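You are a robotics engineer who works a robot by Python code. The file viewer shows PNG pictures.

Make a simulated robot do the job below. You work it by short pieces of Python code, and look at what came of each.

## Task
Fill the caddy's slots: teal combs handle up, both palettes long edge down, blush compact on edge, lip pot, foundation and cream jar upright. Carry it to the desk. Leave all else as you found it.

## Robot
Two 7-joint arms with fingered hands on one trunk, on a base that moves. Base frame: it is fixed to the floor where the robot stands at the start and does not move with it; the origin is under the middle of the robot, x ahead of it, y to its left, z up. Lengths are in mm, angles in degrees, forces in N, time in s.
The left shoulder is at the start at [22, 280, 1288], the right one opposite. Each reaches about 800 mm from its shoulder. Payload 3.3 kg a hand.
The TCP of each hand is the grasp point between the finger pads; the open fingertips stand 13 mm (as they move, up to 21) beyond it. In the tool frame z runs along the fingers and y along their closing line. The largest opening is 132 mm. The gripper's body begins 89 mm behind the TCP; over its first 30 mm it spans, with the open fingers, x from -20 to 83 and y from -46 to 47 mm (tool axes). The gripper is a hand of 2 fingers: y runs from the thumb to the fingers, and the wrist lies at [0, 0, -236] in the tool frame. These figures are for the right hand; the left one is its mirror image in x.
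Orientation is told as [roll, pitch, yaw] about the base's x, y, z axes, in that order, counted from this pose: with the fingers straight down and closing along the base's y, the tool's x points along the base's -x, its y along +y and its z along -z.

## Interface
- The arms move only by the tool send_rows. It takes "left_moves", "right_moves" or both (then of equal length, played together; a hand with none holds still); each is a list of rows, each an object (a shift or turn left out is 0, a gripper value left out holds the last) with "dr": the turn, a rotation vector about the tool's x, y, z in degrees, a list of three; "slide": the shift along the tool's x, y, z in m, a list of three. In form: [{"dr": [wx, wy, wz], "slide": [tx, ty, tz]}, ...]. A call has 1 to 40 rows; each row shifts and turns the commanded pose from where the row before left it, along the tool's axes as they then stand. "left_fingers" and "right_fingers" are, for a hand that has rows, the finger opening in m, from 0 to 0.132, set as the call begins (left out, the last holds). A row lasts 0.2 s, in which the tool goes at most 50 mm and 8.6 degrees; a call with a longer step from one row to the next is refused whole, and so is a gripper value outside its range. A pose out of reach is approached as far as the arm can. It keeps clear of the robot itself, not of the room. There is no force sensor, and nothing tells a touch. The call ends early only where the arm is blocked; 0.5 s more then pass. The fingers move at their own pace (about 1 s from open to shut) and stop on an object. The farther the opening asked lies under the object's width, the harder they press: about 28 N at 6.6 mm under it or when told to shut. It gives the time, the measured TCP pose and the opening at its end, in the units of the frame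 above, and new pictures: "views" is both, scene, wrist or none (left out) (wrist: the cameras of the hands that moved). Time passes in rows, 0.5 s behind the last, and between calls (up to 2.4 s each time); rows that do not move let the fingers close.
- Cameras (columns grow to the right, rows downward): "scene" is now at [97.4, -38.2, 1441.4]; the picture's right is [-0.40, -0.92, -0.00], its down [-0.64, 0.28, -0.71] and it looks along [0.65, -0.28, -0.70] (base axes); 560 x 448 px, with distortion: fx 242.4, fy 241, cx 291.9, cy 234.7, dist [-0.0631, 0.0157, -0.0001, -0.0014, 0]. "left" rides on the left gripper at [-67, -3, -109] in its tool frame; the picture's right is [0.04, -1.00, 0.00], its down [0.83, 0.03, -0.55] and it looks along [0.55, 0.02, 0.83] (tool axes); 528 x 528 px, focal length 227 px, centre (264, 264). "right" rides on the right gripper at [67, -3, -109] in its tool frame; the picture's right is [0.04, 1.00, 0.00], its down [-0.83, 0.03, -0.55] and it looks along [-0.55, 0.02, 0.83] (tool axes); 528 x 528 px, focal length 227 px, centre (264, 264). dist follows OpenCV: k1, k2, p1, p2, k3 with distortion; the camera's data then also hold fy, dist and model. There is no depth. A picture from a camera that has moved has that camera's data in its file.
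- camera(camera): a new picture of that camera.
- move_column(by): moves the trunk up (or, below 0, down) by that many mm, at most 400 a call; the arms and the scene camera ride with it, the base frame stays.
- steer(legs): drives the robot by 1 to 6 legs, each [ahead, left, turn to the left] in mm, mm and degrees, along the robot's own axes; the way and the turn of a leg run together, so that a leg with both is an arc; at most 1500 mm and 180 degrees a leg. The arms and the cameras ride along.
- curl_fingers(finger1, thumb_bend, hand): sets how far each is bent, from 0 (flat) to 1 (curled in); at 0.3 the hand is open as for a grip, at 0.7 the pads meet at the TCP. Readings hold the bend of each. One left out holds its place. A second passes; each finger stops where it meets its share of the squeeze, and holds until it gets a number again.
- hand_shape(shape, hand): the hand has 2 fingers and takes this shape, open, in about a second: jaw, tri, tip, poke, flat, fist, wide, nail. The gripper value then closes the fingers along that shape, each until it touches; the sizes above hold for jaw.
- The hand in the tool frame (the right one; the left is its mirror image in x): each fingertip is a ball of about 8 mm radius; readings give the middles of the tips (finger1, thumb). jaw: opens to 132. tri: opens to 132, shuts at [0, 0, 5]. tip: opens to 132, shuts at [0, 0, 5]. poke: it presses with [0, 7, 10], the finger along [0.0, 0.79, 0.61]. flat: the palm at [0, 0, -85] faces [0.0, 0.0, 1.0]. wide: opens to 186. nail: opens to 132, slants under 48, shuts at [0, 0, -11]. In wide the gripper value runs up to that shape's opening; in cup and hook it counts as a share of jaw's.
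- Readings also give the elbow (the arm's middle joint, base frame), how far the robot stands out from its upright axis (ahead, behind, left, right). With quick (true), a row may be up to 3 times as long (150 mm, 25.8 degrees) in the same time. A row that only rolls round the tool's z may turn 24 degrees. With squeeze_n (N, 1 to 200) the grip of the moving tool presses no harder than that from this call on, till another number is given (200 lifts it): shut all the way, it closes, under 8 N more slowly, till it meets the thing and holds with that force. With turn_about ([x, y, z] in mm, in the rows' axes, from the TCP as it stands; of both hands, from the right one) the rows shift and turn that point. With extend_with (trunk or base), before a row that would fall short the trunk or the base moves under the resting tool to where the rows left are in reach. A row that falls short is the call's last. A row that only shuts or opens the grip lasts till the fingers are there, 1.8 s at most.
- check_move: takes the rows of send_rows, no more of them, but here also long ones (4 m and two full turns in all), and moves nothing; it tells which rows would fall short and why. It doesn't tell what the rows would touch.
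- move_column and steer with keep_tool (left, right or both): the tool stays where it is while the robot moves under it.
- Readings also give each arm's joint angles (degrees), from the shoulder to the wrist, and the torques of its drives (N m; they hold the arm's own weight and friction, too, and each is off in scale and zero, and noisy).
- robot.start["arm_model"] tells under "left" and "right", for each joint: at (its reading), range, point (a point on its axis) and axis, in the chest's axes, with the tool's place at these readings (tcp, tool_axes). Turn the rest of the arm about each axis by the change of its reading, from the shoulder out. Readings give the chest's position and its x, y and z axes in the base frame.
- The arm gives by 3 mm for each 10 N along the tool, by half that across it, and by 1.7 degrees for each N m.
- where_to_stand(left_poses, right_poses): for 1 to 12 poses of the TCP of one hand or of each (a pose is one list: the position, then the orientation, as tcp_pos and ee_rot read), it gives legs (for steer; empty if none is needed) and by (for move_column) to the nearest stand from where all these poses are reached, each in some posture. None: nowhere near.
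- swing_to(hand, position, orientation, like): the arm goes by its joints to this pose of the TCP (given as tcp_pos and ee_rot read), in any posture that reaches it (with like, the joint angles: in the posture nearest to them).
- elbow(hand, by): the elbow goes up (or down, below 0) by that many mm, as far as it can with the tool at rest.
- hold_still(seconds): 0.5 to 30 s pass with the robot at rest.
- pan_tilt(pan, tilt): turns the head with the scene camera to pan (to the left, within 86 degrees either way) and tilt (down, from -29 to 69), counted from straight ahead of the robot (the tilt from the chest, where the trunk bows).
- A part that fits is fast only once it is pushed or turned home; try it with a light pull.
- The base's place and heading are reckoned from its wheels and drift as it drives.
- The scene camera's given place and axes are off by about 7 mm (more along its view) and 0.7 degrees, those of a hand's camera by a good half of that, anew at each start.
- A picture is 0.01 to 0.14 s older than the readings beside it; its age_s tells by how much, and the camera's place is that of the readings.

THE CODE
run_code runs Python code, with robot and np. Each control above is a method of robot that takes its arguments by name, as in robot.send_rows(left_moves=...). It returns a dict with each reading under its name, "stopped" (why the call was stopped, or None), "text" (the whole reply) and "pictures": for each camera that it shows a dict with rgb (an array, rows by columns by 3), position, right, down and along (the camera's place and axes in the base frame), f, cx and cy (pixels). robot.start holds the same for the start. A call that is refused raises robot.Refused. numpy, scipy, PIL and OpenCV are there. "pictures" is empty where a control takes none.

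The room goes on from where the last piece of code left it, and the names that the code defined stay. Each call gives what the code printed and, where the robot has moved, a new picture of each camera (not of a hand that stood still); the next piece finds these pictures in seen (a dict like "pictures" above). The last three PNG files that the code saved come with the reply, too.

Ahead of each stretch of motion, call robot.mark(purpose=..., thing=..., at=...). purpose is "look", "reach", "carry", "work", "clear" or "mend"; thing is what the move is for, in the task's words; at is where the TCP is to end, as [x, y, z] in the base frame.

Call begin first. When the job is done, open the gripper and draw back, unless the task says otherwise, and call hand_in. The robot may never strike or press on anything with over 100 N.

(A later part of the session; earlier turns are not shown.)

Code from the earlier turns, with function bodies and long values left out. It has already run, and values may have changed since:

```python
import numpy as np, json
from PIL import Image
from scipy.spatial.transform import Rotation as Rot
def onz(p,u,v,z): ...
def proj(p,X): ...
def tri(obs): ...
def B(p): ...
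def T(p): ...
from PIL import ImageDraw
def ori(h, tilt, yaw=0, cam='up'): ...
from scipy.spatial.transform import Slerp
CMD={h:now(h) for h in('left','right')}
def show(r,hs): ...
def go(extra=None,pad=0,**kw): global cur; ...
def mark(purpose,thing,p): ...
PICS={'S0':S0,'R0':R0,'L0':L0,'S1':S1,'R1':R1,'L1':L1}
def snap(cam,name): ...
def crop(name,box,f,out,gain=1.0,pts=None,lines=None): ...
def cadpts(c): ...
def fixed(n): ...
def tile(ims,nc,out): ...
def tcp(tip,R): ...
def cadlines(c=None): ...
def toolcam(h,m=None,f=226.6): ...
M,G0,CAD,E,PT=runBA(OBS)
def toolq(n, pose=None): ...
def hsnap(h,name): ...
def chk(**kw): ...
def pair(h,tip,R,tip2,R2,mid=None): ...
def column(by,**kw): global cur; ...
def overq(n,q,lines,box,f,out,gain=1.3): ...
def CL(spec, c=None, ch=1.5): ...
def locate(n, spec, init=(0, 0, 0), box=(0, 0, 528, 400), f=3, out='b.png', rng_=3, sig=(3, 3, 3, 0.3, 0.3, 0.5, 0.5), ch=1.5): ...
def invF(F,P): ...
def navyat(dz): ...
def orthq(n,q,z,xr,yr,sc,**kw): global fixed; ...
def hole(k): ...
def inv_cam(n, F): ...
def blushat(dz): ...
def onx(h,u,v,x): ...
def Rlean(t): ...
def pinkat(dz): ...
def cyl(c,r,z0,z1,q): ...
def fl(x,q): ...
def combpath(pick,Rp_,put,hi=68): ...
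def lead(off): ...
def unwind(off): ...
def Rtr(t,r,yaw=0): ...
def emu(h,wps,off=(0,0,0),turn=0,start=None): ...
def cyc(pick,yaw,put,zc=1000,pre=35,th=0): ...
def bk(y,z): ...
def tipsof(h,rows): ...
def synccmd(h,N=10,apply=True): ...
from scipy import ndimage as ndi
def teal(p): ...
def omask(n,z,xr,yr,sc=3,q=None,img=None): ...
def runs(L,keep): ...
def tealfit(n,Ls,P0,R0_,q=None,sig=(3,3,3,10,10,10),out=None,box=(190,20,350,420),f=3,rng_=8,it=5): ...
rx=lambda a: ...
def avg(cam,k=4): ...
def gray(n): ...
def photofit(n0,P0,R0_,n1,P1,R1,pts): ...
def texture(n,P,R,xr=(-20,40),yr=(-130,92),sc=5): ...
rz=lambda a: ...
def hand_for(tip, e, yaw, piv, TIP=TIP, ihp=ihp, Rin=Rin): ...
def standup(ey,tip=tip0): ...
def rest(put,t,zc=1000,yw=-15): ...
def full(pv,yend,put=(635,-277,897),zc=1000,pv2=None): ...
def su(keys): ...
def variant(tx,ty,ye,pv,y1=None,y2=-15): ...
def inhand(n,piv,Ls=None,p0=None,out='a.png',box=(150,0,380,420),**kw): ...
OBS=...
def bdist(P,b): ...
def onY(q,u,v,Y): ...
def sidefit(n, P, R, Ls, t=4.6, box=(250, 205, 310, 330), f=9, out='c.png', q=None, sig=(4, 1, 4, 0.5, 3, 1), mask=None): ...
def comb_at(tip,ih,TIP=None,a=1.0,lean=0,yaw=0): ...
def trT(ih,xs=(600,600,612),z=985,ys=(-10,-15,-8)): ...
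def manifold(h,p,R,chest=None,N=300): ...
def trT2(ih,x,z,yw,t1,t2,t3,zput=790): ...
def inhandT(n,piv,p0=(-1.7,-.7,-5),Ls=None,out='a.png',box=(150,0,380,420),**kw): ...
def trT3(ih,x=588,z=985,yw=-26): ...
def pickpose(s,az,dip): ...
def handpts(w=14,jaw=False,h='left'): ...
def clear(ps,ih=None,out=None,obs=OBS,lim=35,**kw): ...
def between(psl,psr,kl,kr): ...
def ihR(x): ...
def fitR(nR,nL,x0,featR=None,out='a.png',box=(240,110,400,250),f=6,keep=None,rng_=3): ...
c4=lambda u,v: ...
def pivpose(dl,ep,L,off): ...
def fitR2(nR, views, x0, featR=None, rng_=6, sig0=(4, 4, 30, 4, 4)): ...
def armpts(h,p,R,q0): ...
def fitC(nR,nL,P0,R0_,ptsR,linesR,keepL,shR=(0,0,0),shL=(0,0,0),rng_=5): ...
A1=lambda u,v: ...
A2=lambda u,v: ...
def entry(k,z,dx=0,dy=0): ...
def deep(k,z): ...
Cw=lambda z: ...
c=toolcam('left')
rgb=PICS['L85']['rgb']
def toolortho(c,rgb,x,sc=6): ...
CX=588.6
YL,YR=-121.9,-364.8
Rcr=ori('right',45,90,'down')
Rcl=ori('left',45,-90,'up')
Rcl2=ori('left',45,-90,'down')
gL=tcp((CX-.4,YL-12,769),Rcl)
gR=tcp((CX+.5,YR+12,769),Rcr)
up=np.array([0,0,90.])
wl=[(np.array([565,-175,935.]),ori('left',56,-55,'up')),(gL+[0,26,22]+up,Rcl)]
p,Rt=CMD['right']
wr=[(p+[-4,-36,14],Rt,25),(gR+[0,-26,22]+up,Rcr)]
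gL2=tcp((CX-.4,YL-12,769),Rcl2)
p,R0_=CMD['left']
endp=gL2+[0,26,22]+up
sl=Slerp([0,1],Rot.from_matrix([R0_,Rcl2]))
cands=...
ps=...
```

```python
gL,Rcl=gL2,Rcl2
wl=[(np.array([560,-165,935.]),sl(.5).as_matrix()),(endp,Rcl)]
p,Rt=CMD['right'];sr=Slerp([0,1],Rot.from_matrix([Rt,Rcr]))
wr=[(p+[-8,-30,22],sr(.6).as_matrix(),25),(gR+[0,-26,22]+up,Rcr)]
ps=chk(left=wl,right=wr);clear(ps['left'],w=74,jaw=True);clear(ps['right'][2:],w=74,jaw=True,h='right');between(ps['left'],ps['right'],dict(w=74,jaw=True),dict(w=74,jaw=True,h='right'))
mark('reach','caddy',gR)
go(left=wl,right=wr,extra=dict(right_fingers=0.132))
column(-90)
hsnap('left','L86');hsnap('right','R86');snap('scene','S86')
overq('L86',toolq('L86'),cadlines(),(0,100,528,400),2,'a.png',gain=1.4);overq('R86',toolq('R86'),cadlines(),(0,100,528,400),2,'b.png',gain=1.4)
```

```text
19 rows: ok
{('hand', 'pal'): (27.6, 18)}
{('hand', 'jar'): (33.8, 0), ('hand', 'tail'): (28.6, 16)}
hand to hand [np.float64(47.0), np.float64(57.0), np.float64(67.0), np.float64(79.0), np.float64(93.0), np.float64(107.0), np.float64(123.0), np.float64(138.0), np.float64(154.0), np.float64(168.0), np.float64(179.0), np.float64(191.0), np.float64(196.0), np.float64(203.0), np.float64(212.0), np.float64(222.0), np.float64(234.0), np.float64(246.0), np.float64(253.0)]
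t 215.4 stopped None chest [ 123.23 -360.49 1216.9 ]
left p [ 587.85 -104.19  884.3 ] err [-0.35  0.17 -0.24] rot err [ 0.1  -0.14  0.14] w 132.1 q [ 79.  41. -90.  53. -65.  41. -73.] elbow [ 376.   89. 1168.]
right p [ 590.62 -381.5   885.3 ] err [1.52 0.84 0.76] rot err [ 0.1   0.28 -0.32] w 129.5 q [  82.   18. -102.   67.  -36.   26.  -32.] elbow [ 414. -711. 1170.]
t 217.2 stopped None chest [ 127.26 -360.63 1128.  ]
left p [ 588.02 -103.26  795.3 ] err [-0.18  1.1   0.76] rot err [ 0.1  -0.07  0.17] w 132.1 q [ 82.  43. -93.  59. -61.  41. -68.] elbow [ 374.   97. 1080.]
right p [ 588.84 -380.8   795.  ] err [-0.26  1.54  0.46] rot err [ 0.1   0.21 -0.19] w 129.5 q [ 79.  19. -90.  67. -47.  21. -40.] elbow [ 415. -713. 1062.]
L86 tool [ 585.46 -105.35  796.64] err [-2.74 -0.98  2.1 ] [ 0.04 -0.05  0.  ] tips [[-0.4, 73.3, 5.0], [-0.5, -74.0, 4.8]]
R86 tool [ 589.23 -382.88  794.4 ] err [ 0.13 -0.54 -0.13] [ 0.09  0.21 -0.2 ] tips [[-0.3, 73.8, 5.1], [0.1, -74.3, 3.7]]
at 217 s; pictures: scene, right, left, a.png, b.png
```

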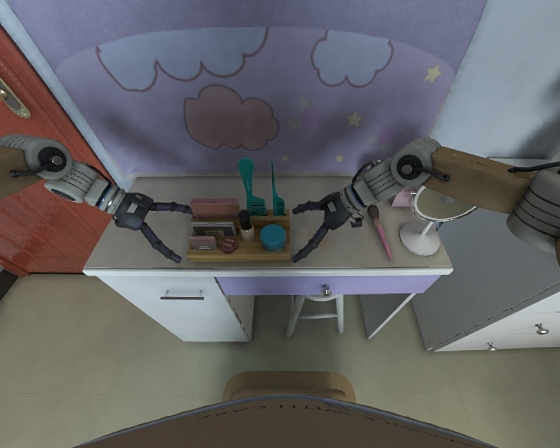

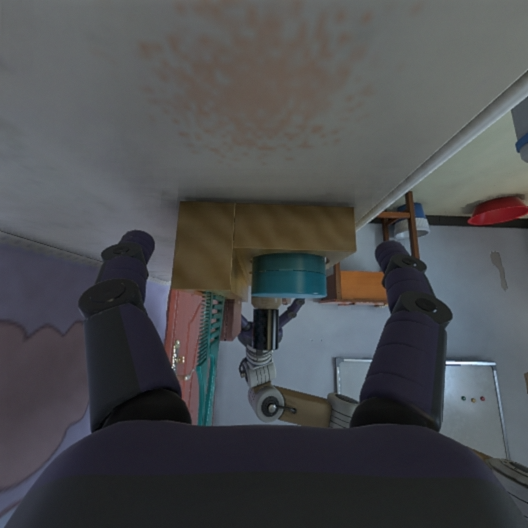

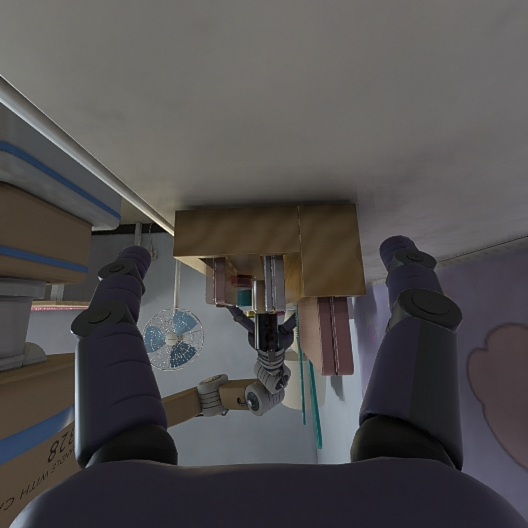

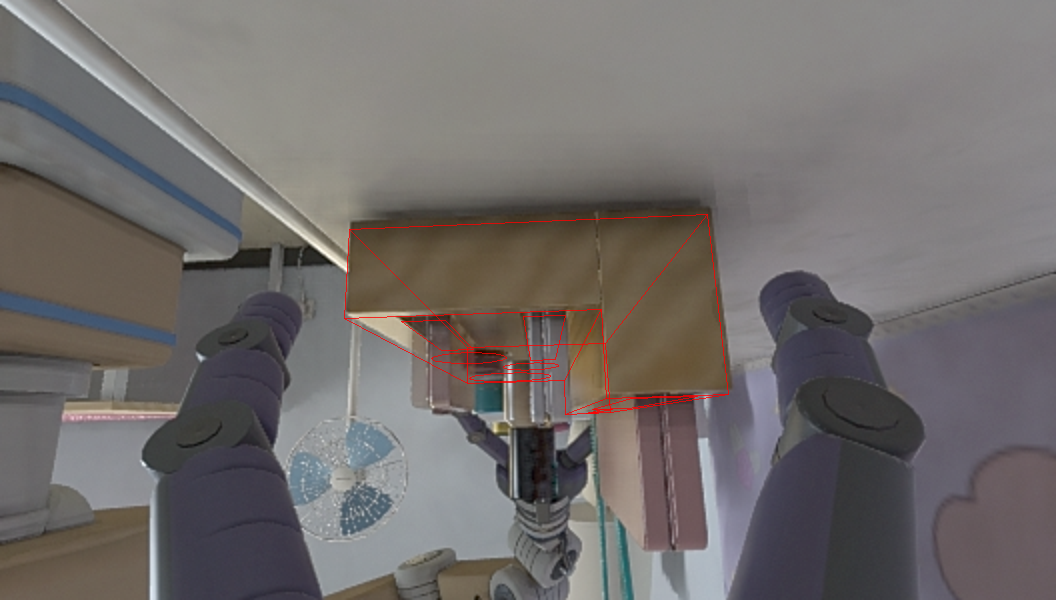

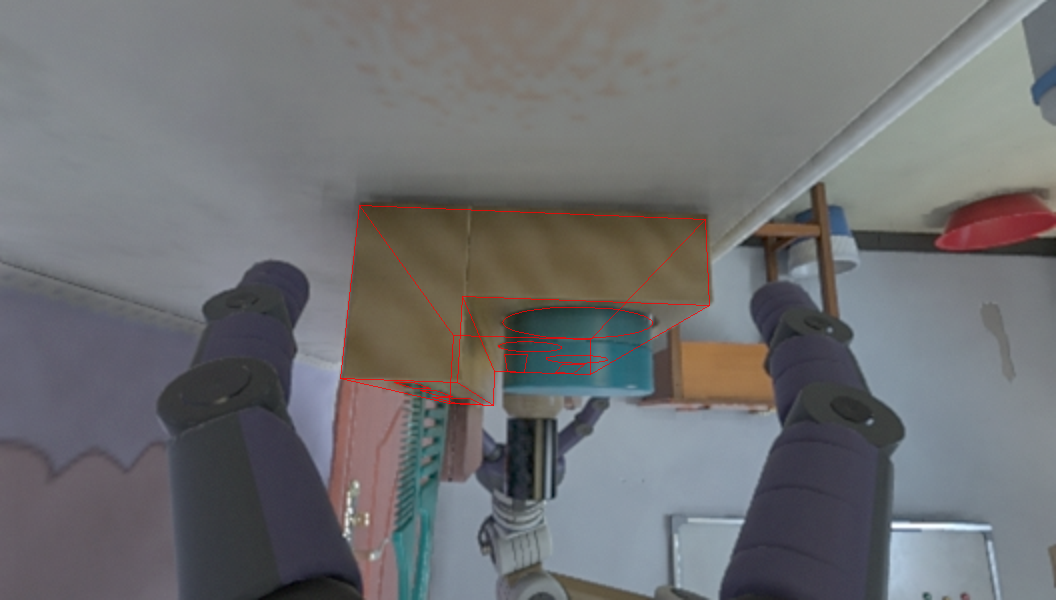

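```python
tg={'back':(-1300,-360,700),'backL':(-900,700,700),'backR':(-900,-1400,700),'L':(-100,1200,700),'R':(-100,-1800,700)}
good={}
for n,p in PICS.items():
    for k,X in tg.items():
        Xb=B(np.array(X,float));z=(Xb-np.array(p['position']))@np.array(p['along'])
        if z>0:
            u,v=proj(p,Xb)[0];H,W=p['rgb'].shape[:2]
            if 5<u<W-5 and 5<v<(H-5 if n[0]=='S' else 420): good.setdefault(k,[]).append((n,int(u),int(v)))
for k in good: print(k,good[k])
```

```text
backL [('L0', 43, 379), ('R82', 515, 219)]
L [('R45', 493, 268), ('R46', 488, 268), ('R47', 490, 268), ('R50', 490, 268), ('R51', 490, 268), ('R54', 490, 268), ('R59', 490, 268), ('R60', 489, 268), ('R61', 489, 267), ('R62', 489, 267), ('R64', 489, 267), ('R69', 490, 268), ('R70', 490, 268), ('R71', 490, 268), ('R77', 518, 102), ('R78', 501, 140), ('R79', 477, 207), ('R80', 477, 207), ('R81', 369, 236), ('R82', 341, 234), ('R83', 346, 237), ('R84', 353, 242), ('R85', 354, 242), ('R86', 350, 295)]
backR [('L86', 36, 296)]
R [('L86', 184, 296)]
at 217 s; pictures: none, as the robot has not moved
```

```python
mark('look','desk',CMD['right'][0])
cur=robot.pan_tilt(pan=86,tilt=22);snap('scene','S87')
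Image.fromarray(PICS['S87']['rgb']).resize((1120,896),Image.BICUBIC).save('a.png')
cur=robot.pan_tilt(pan=-86,tilt=22);snap('scene','S88')
Image.fromarray(PICS['S88']['rgb']).resize((1120,896),Image.BICUBIC).save('b.png')
print(cur['time_s'])
```

```text
222.2
at 222 s; pictures: scene, a.png, b.png
```

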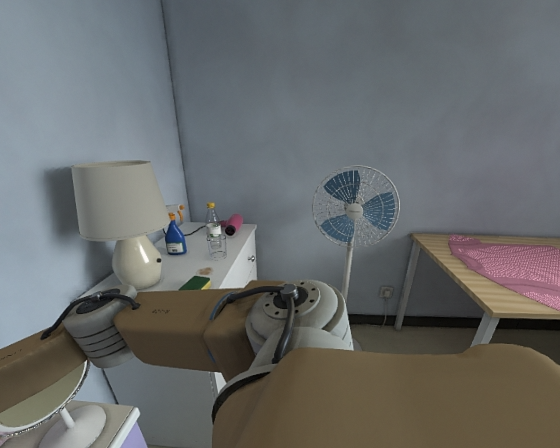

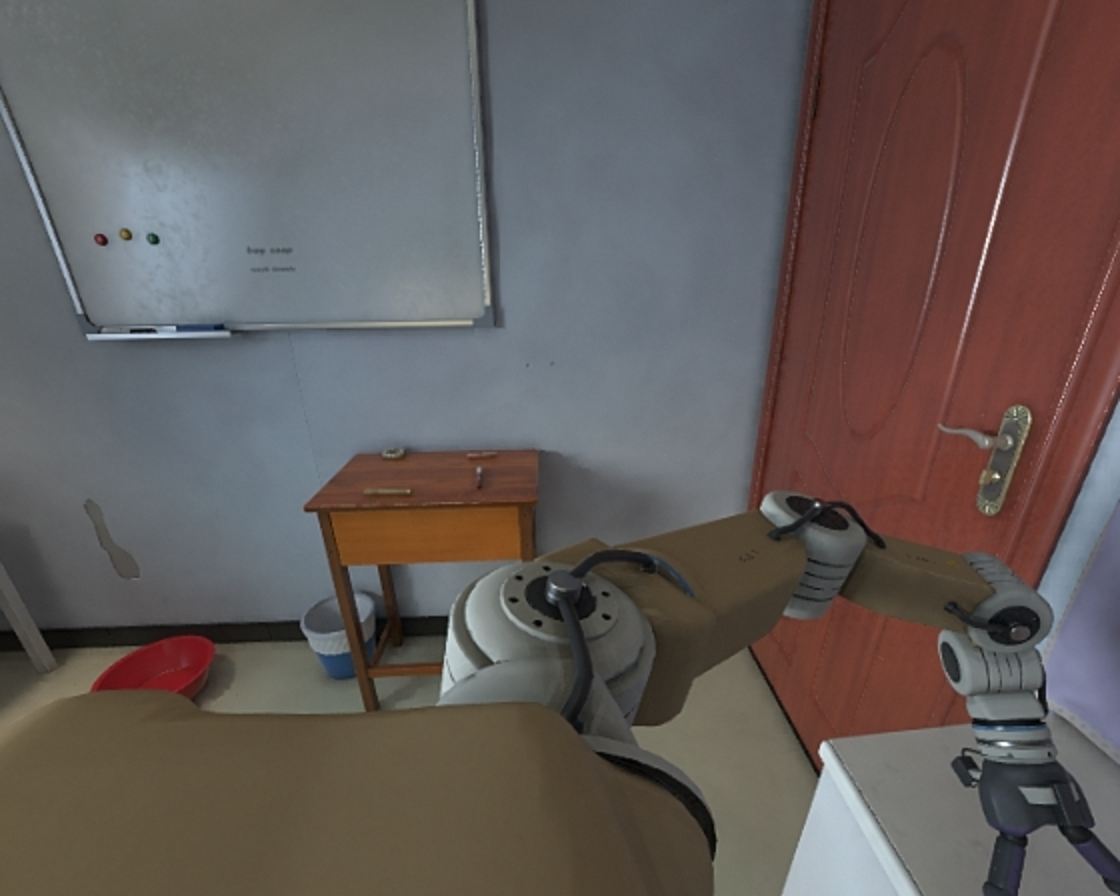

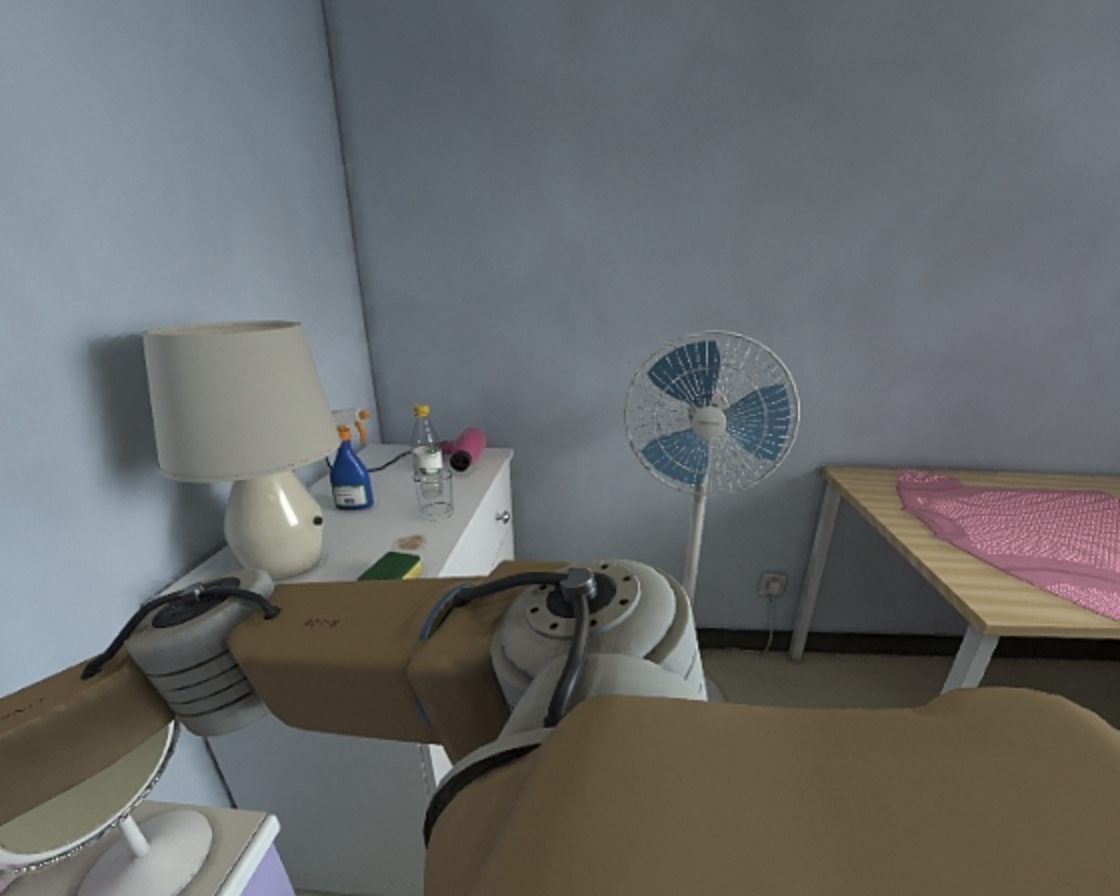

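```python
crop('S87',(135,205,295,365),7,'a.png',gain=1.4)
Image.fromarray((255*(PICS['L0']['rgb']/255.)**(1/1.4)).astype(np.uint8)).resize((1056,1056),Image.BICUBIC).save('b.png')
Image.fromarray((255*(PICS['R0']['rgb']/255.)**(1/1.4)).astype(np.uint8)).resize((1056,1056),Image.BICUBIC).save('c.png')
q=fixed('S87');print(T(q['position']))
for nm,(u,v) in dict(legFL=(371,711),legBL=(396,645),base1=(200,641),base2=(440,634),basin=(160,700),leg2=(45,672),door=(750,650)).items(): print(nm,T(onz(q,u/2,v/2,0)).round())
q=fixed('S88')
for nm,(u,v) in dict(leg=(796,659),base=(900,658),dresser=(430,895)).items(): print(nm,T(onz(q,u/2,v/2,0)).round())
print([T(onz(q,u/2,v/2,740)).round() for u,v in ((822,468),(985,628),(1119,628))])
```

```text
[ 152.54 -259.19 1314.08]
legFL [-437.  909.    0.]
legBL [-437. 1214.    0.]
base1 [-1209.  1275.     0.]
base2 [-280. 1266.    0.]
basin [-1164.   988.     0.]
leg2 [-1673.  1139.     0.]
door [ 896. 1081.    0.]
leg [ -576. -1869.     0.]
base [ -978. -1890.     0.]
dresser [  518. -1051.     0.]
[array([ -548., -1942.,   740.]), array([ -543., -1168.,   740.]), array([ -801., -1179.,   740.])]
at 222 s; pictures: a.png, b.png, c.png
```

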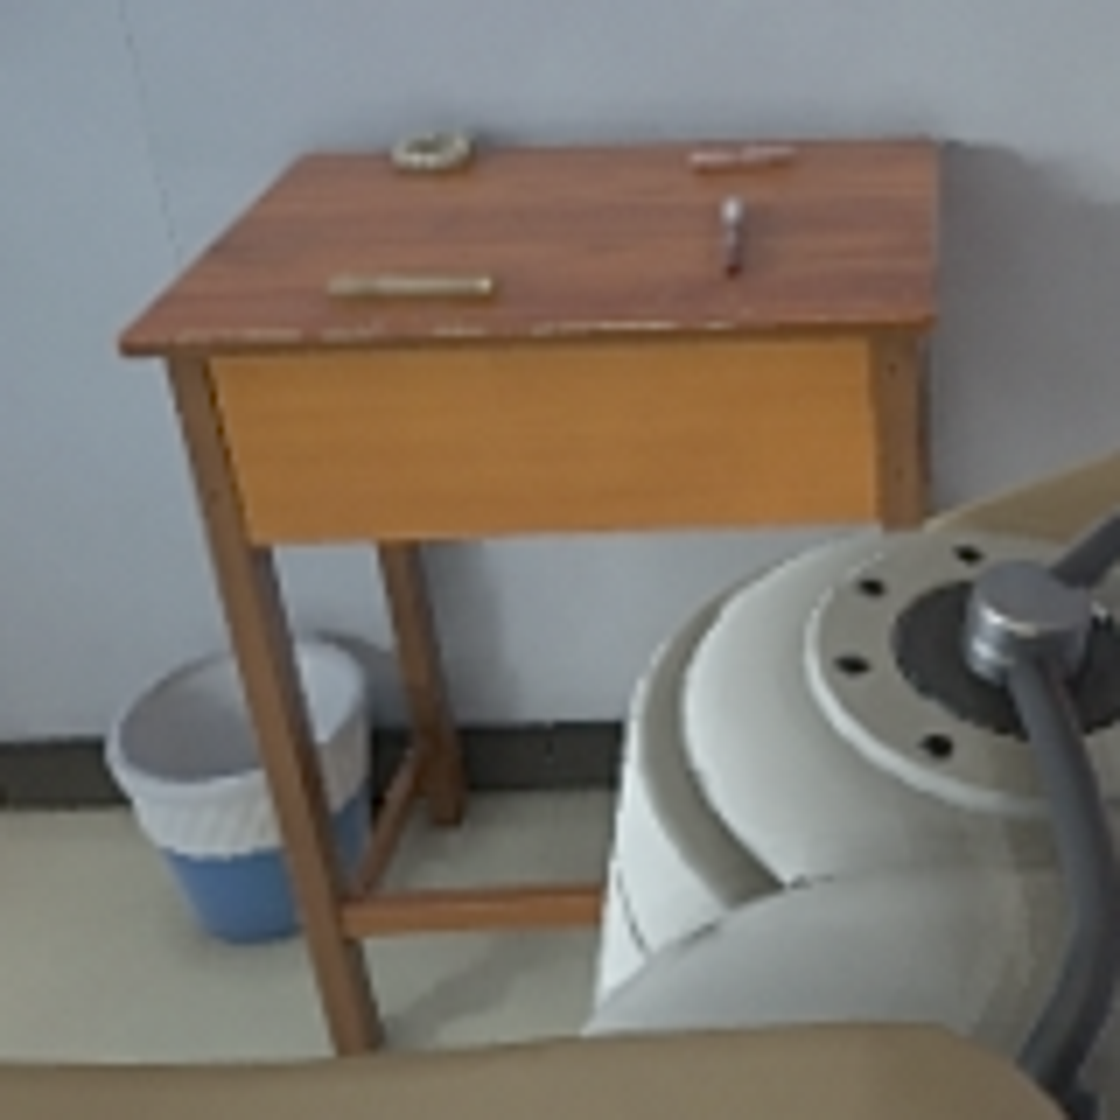

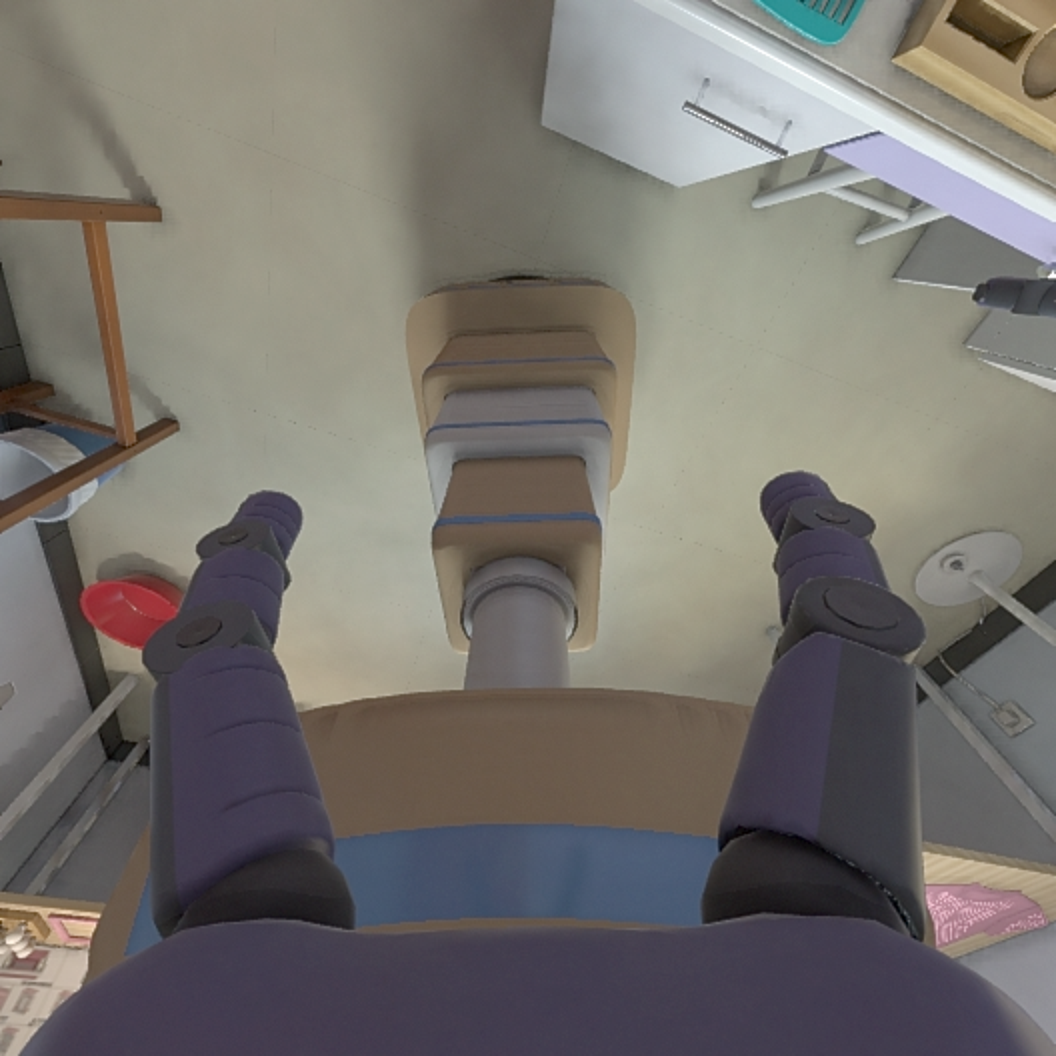

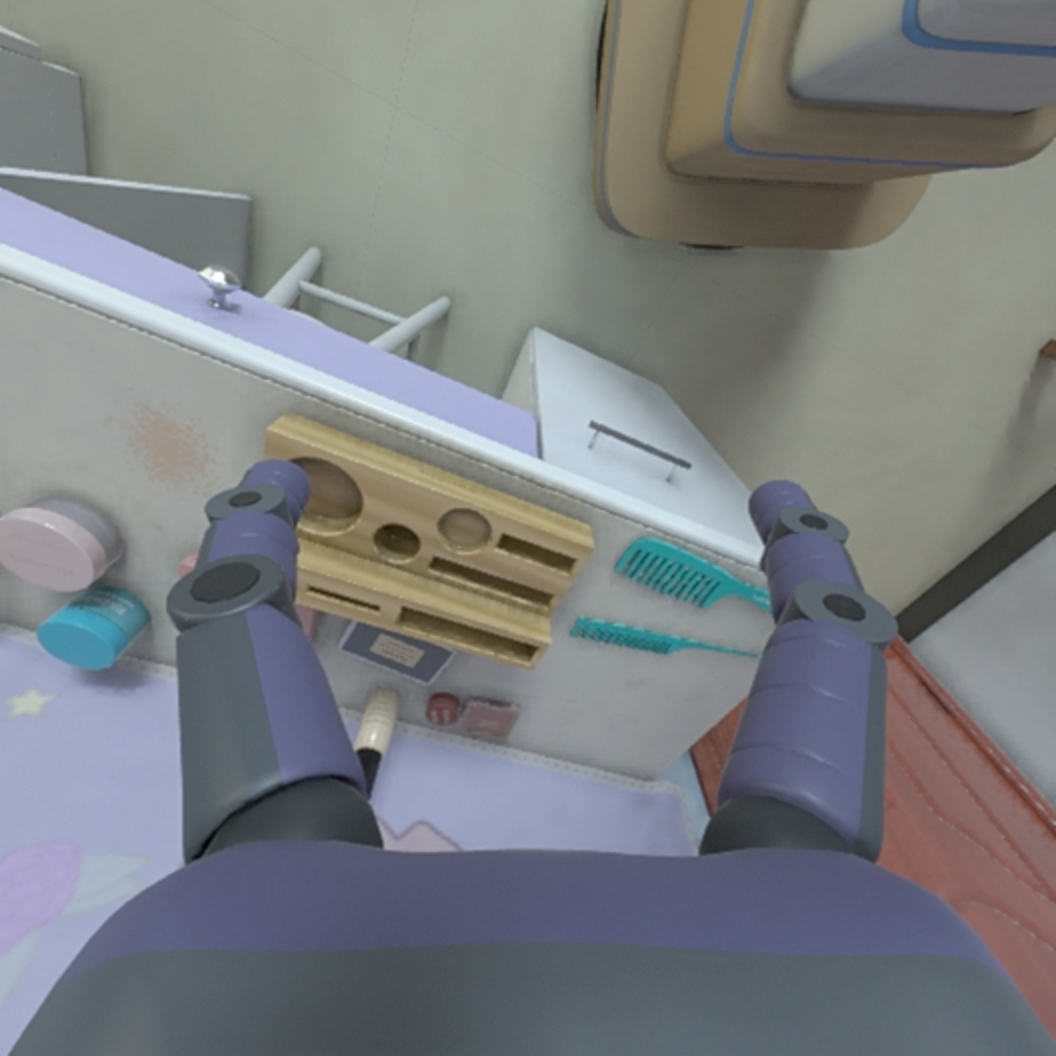

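```python
q=fixed('S87');cc=lambda u,v:(135+u/7-.5,205+v/7-.5)
feat=dict(FL=(122,343),FR=(935,318),BR=(940,138),BL=(305,153),m1=(330,290),m2=(494,287),p1=(733,275),p2=(733,200),g1=(690,162),g2=(795,156),ring=(432,160))
for z in (720,750,780): print(z,{k:T(onz(q,*cc(*v),z))[:2].round().tolist() for k,v in feat.items()})
# triangulate the top's front corners with the right hand camera
crop('R81',(330,190,470,260),8,'a.png',gain=1.5);crop('R79',(370,90,528,260),6,'b.png',gain=1.5)
```

```text
720 {'FL': [-512.0, 963.0], 'FR': [122.0, 963.0], 'BR': [124.0, 1386.0], 'BL': [-517.0, 1391.0], 'm1': [-380.0, 1052.0], 'm2': [-244.0, 1048.0], 'p1': [-48.0, 1058.0], 'p2': [-68.0, 1229.0], 'g1': [-122.0, 1335.0], 'g2': [-20.0, 1344.0], 'ring': [-381.0, 1360.0]}
750 {'FL': [-478.0, 901.0], 'FR': [124.0, 901.0], 'BR': [126.0, 1303.0], 'BL': [-483.0, 1308.0], 'm1': [-353.0, 986.0], 'm2': [-224.0, 982.0], 'p1': [-38.0, 992.0], 'p2': [-57.0, 1154.0], 'g1': [-108.0, 1254.0], 'g2': [-11.0, 1263.0], 'ring': [-354.0, 1279.0]}
780 {'FL': [-445.0, 839.0], 'FR': [125.0, 839.0], 'BR': [127.0, 1220.0], 'BL': [-449.0, 1225.0], 'm1': [-326.0, 920.0], 'm2': [-204.0, 916.0], 'p1': [-28.0, 925.0], 'p2': [-46.0, 1079.0], 'g1': [-94.0, 1174.0], 'g2': [-2.0, 1182.0], 'ring': [-327.0, 1197.0]}
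at 222 s; pictures: a.png, b.png
```

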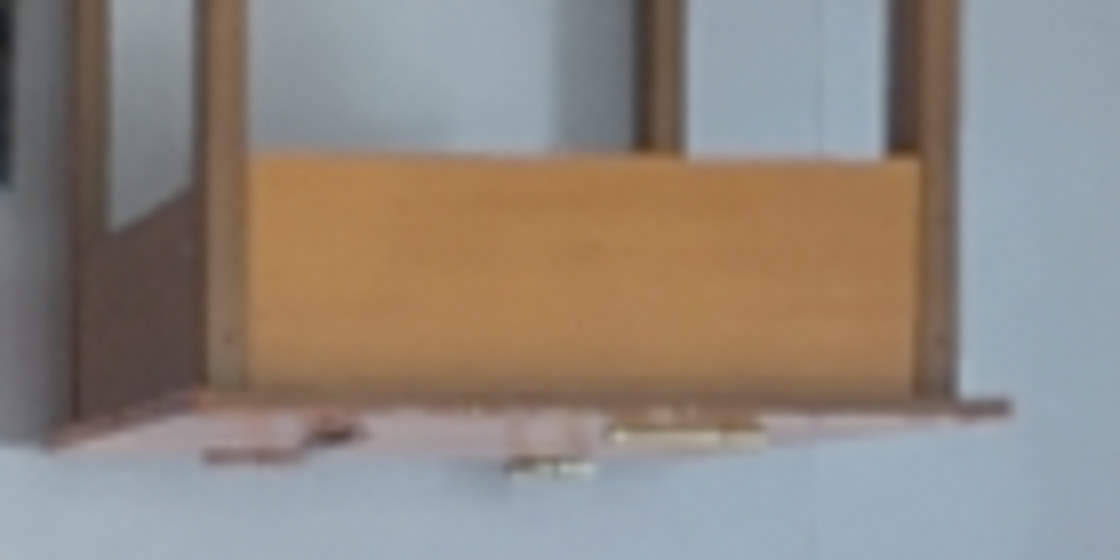

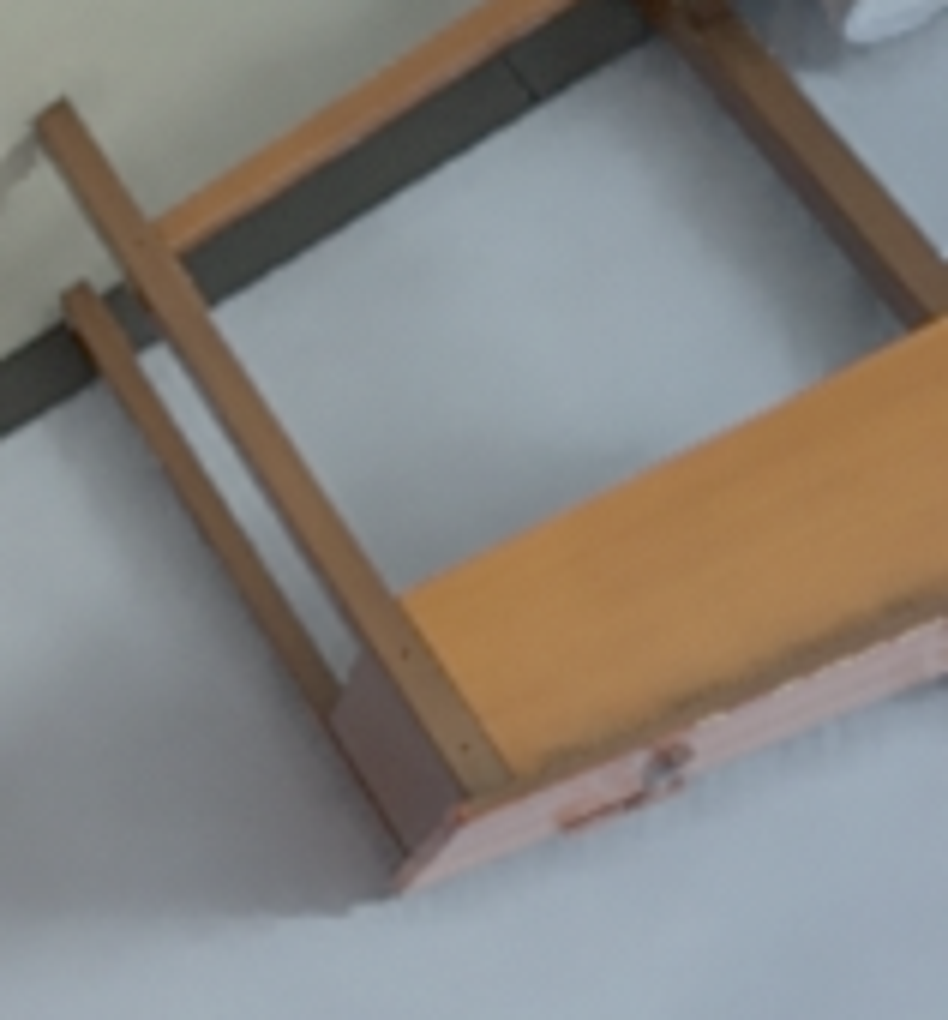

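```python
q81=toolq('R81');c8=lambda u,v:(330+u/8-.5,190+v/8-.5)
for k,uv in dict(FL=(1013,413),FR=(192,405),BR=(48,445)).items():
    X,r_=tri([(q,*cc(*feat[k])),(q81,*c8(*uv))]);print(k,T(X).round(),r_)
sRg=[('bFR','bBR',.05,.95,14),('bBR','uBR',.1,.9,10),('bFR','cFR',.1,.9,6),('cFR','cMR',.05,.95,12),('uFR','uBR',.1,.9,6)]
sLg=[('bFL','bBL',.05,.95,14),('bBL','uBL',.1,.9,10),('bFL','cFL',.1,.9,6),('cFL','cML',.05,.95,12),('uFL','uBL',.1,.9,6)]
FR,xR=locate('R86',sRg,box=(160,180,380,320),f=4,out='a.png',sig=(2,1,2,.05,.3,.3,.5))
FL,xL=locate('L86',sLg,init=(.7,0,-1.5),box=(160,180,380,320),f=4,out='b.png',sig=(2,1,2,.05,.3,.3,.5))
P=cadpts(CAD);print(FR((P['bFR']+P['bBR'])/2),FL((P['bFL']+P['bBL'])/2))
synccmd('left',apply=False);synccmd('right',apply=False)
```

```text
FL [-450.  846.  775.] [2.3, 2.3]
FR [126. 861. 770.] [1.1, 1.1]
BR [ 124. 1230.  773.] [4.1, 4.1]
fit [-0.54 -1.46 -0.73 -0.   -0.35  0.03  1.5 ] med 0.21473011620836804 ok 0.94
fit [ 0.93  1.28 -1.38  0.01 -0.04  0.    1.5 ] med 0.2112904320620388 ok 0.96
[ 588.84 -366.22  756.49] [ 589.18 -120.58  755.85]
left shift [-0.03  0.02 -0.07] turn [-0.02, 0.0, 0.05] tips [ -0.   74.1   4.9  -0.1 -73.8   5. ] rms 0.25
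right shift [0.19 0.09 0.02] turn [0.0, 0.03, -0.01] tips [ -0.1  74.    5.1   0.1 -74.    4.1] rms 0.24
at 222 s; pictures: scene, a.png, b.png
```

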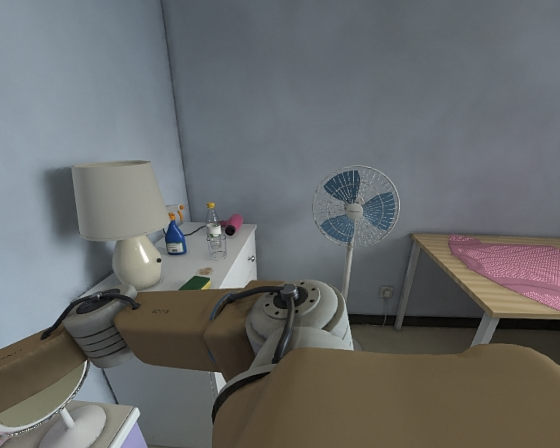

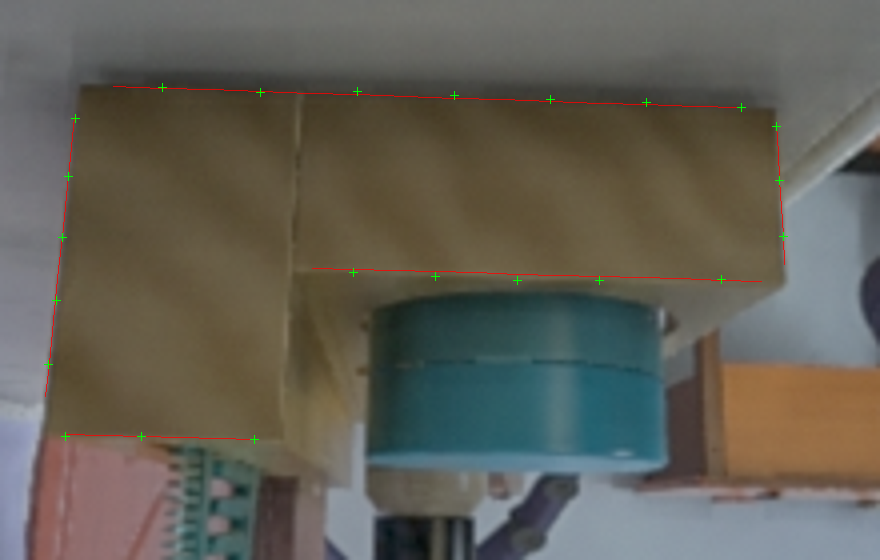

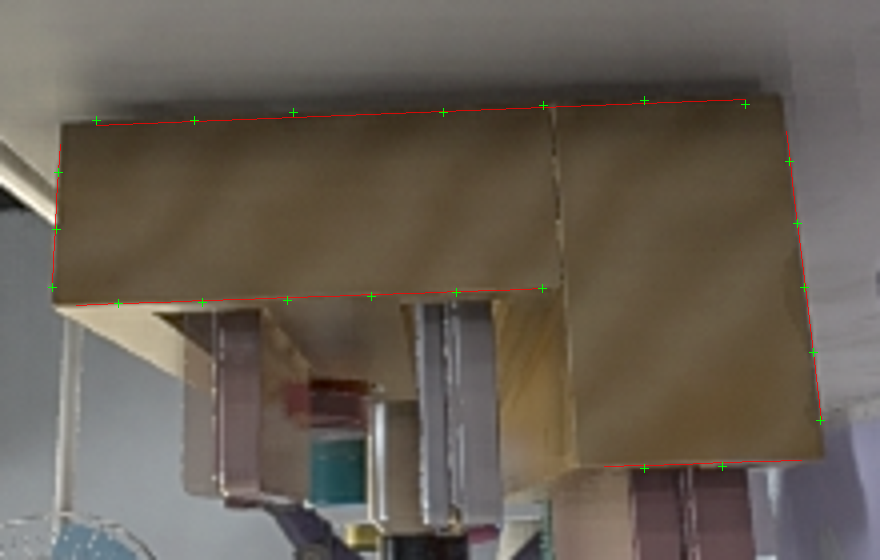

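```python
mark('reach','caddy',gR)
cur=robot.pan_tilt(pan=0,tilt=48)
gL=tcp((589.1,YL-12,768),Rcl);gR=tcp((588.9,YR+12,768.6),Rcr)
chk(left=[(gL,Rcl,12)],right=[(gR,Rcr,12)])
go(left=[(gL,Rcl,12)],right=[(gR,Rcr,12)])
hsnap('left','L89');hsnap('right','R89')
a=overq('L89',toolq('L89'),[],(60,130,468,330),3,'a.png',gain=1.6);b=overq('R89',toolq('R89'),[],(60,130,468,330),3,'b.png',gain=1.6);tile([a,b],1,'a.png')
FR,xR=locate('R89',sRg,init=xR[:3],out=None,sig=(2,1,2,.05,.3,.3,.5));FL,xL=locate('L89',sLg,init=xL[:3],out=None,sig=(2,1,2,.05,.3,.3,.5))
print(FR((P['bFR']+P['bBR'])/2),FL((P['bFL']+P['bBL'])/2),cur['left_fingertips'],cur['right_fingertips'])
```

```text
4 rows: ok
t 225.6 stopped None chest [ 127.45 -360.56 1128.  ]
left p [ 588.76 -130.36  772.1 ] err [-0.34  0.    0.56] rot err [ 0.   -0.07  0.07] w 132.1 q [ 78.  40. -91.  59. -58.  38. -66.] elbow [ 381.   84. 1064.]
right p [ 589.52 -355.94  769.1 ] err [ 0.62  0.4  -3.04] rot err [ 0.1  -0.14 -0.24] w 129.5 q [ 77.  14. -92.  61. -44.  20. -41.] elbow [ 421. -683. 1048.]
L89 tool [ 586.59 -131.76  771.57] err [-2.51 -1.39  0.04] [-0.02  0.01 -0.02] tips [[-0.4, 73.3, 5.0], [-0.5, -74.0, 4.8]]
R89 tool [ 589.59 -356.29  769.45] err [ 0.69  0.05 -2.68] [ 0.16 -0.04 -0.15] tips [[-0.3, 73.8, 5.1], [0.1, -74.3, 3.7]]
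fit [-0.67 -1.88 -1.31  0.   -0.13 -0.1   1.5 ] med 0.24424289130083912 ok 0.98
fit [ 1.2   2.2  -0.16  0.01 -0.63 -0.01  1.5 ] med 0.3820179740372505 ok 0.81
[ 588.32 -366.64  755.9 ] [ 589.79 -119.65  757.05] [[-0.4, 73.3, 5.0], [-0.5, -74.0, 4.8]] [[-0.3, 73.8, 5.1], [0.1, -74.3, 3.7]]
at 226 s; pictures: scene, right, left, b.png, a.png
```

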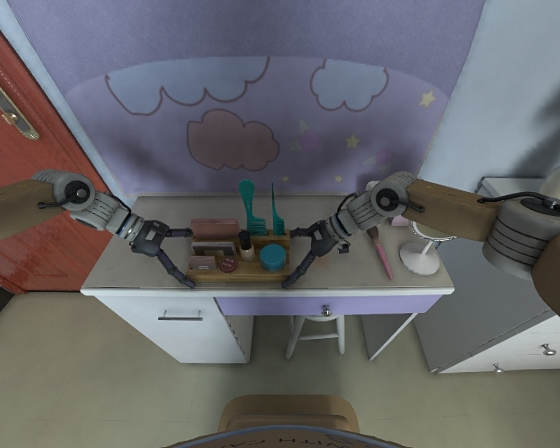

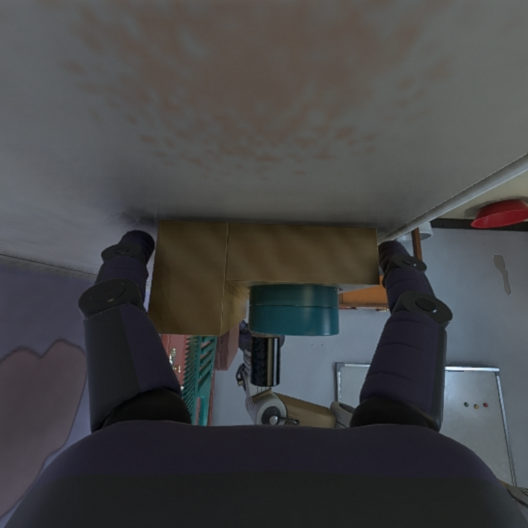

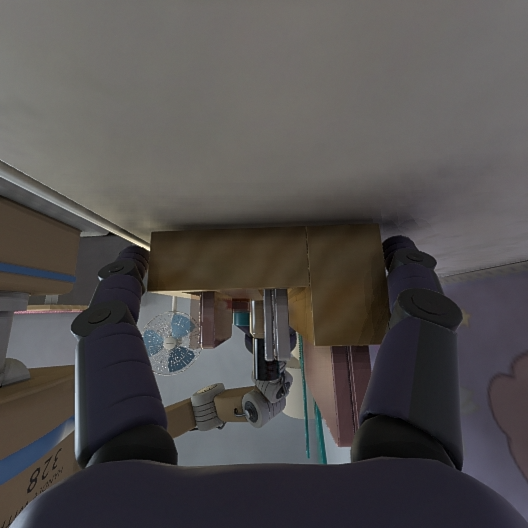

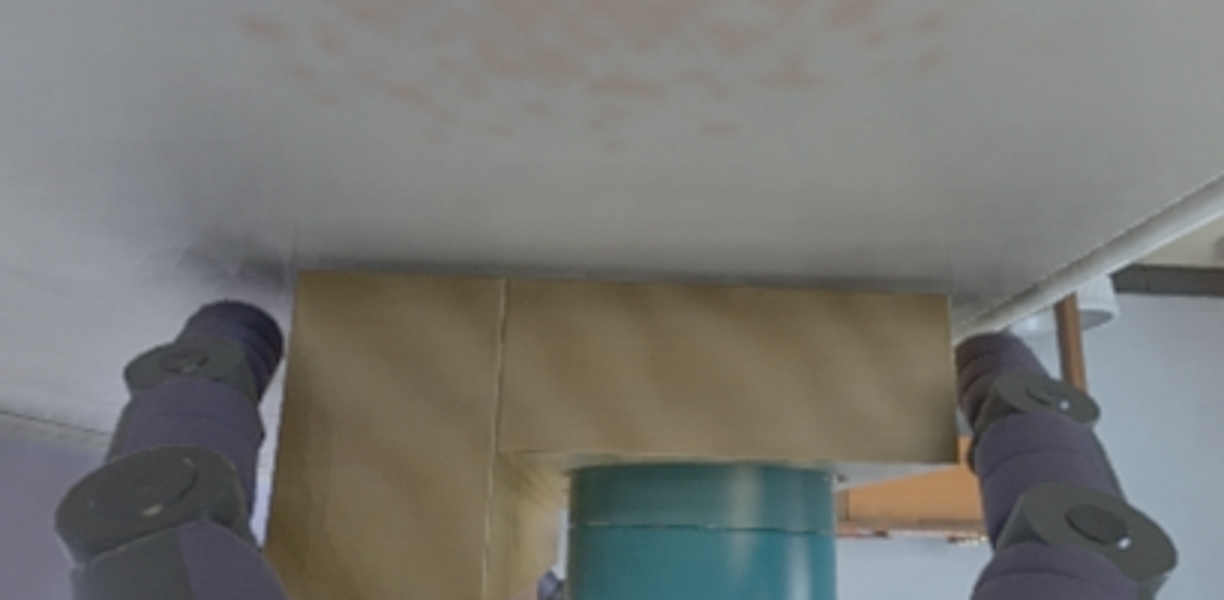

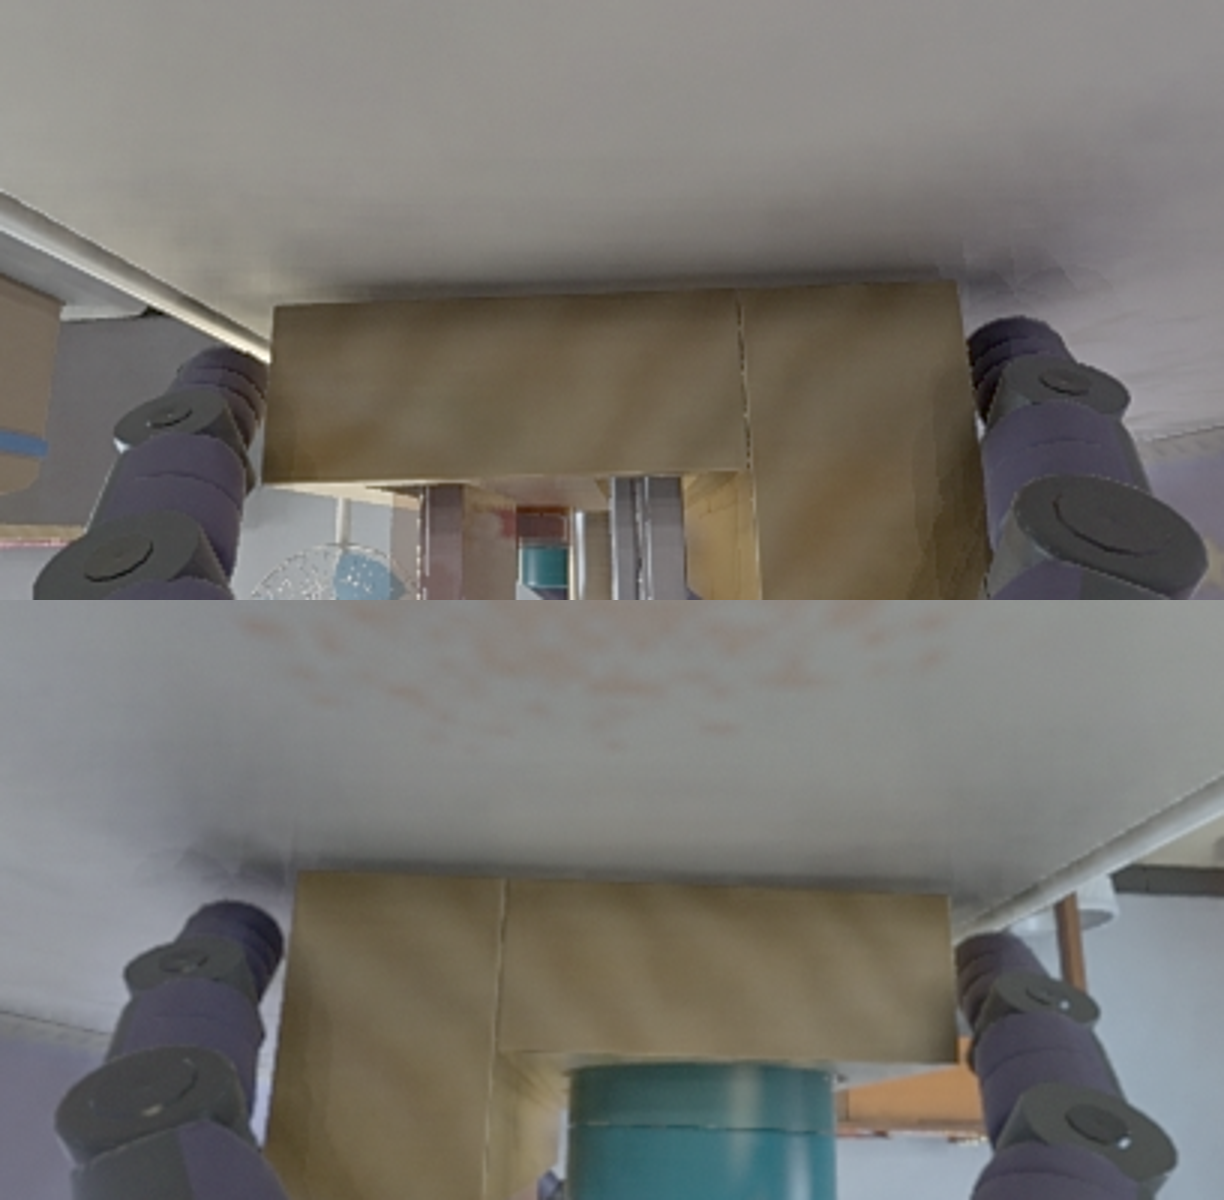

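```python
cur=robot.send_rows(left_moves=[{}]*2,right_moves=[{}]*2,left_fingers=0.09,right_fingers=0.09,squeeze_n=40);show(cur,['left','right']);print(cur['left_fingertips'],cur['right_fingertips'])
hsnap('left','L90');hsnap('right','R90')
def both(dp,v=30,Rw=None,**kw):
    dps=np.atleast_2d(dp);return {h:[(CMD[h][0]+d,CMD[h][1],v) for d in dps] for h in ('left','right')}
def cadfit(nL,nR,sh):
    o=[]
    for n,s,k in ((nL,sLg,'L'),(nR,sRg,'R')):
        F,x=locate(n,s,init=np.array(sh)+((1,2,-1) if k=='L' else (-.5,-2,-1)),out=None,sig=(2,2,3,.1,1,1,.5),rng_=4);o.append((F((P['bF'+k]+P['bB'+k])/2)-sh).round(1))
    print('ends (without the lift)',o)
cadfit('L90','R90',np.zeros(3))
mark('carry','caddy',(-163,1080,790))
go(**both([0,0,25],10))
hsnap('left','L91');hsnap('right','R91');print(cur['left_fingertips'],cur['right_fingertips'])
cadfit('L91','R91',np.array([0,0,25.]))
tile([crop(n,(90,170,440,350),2,'a.png',gain=1.6) for n in ('L90','R90','L91','R91')],2,'a.png')
```

```text
t 226.8 stopped None chest [ 128.79 -359.06 1127.1 ]
left p [ 589.15 -129.99  772.2 ] err [0.05 0.37 0.66] rot err [-0.    0.28  0.02] w 113.8 q [ 78.  40. -92.  59. -58.  38. -66.] elbow [ 381.   84. 1064.]
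right p [ 590.39 -356.24  771.4 ] err [ 1.49  0.09 -0.74] rot err [ 0.1  -0.14 -0.24] w 114.0 q [ 76.  14. -92.  61. -44.  20. -41.] elbow [ 417. -687. 1048.]
[[0.0, 65.0, 4.8], [-0.2, -64.5, 5.6]] [[0.3, 65.3, 5.1], [-0.3, -64.2, 5.0]]
L90 tool [ 587.47 -132.18  771.14] err [-1.63 -1.81 -0.4 ] [-0.14  0.22 -0.03] tips [[0.0, 65.0, 4.8], [-0.2, -64.5, 5.6]]
R90 tool [ 589.09 -356.46  769.48] err [ 0.19 -0.13 -2.65] [ 0.13 -0.04 -0.24] tips [[0.3, 65.3, 5.1], [-0.3, -64.2, 5.0]]
fit [ 2.95  2.14 -0.23  0.03 -0.28  1.53  1.5 ] med 0.3416819612790005 ok 0.94
fit [-1.5  -0.63 -1.87 -0.    0.05  0.34  1.5 ] med 0.2601289988722644 ok 0.92
ends (without the lift) [array([ 588.1, -119.8,  757. ]), array([ 588.3, -365.4,  755.4])]
t 228.1 stopped None chest [ 129.29 -358.97 1127.  ]
left p [ 588.21 -131.44  795.6 ] err [-0.89 -1.07 -0.94] rot err [-0.    0.21  0.09] w 113.5 q [ 80.  42. -90.  63. -60.  37. -64.] elbow [ 374.   91. 1078.]
right p [ 588.6  -357.16  797.  ] err [-0.3  -0.82 -0.14] rot err [ 0.1  -0.21 -0.21] w 113.9 q [ 79.  16. -90.  66. -46.  19. -38.] elbow [ 422. -696. 1060.]
L91 tool [ 586.9  -131.52  796.2 ] err [-2.2  -1.16 -0.33] [-0.03  0.15  0.  ] tips [[0.0, 65.0, 4.8], [-0.2, -64.5, 5.6]]
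R91 tool [ 588.96 -357.34  796.14] err [ 0.06 -1.01 -1.  ] [ 0.16 -0.2  -0.17] tips [[0.3, 65.3, 5.1], [-0.3, -64.2, 5.0]]
[[0.0, 65.0, 4.8], [-0.2, -64.5, 5.6]] [[0.3, 65.3, 5.1], [-0.3, -64.2, 5.0]]
fit [-0.03  2.69 24.63  0.03 -0.35  0.17  1.5 ] med 0.23290833760222265 ok 0.9
fit [-0.47 -1.12 25.92 -0.03 -0.14 -0.38  1.5 ] med 0.2466923332271093 ok 0.92
ends (without the lift) [array([ 588. , -119.2,  756.9]), array([ 587.9, -365.9,  758.2])]
at 228 s; pictures: scene, right, left, a.png
```

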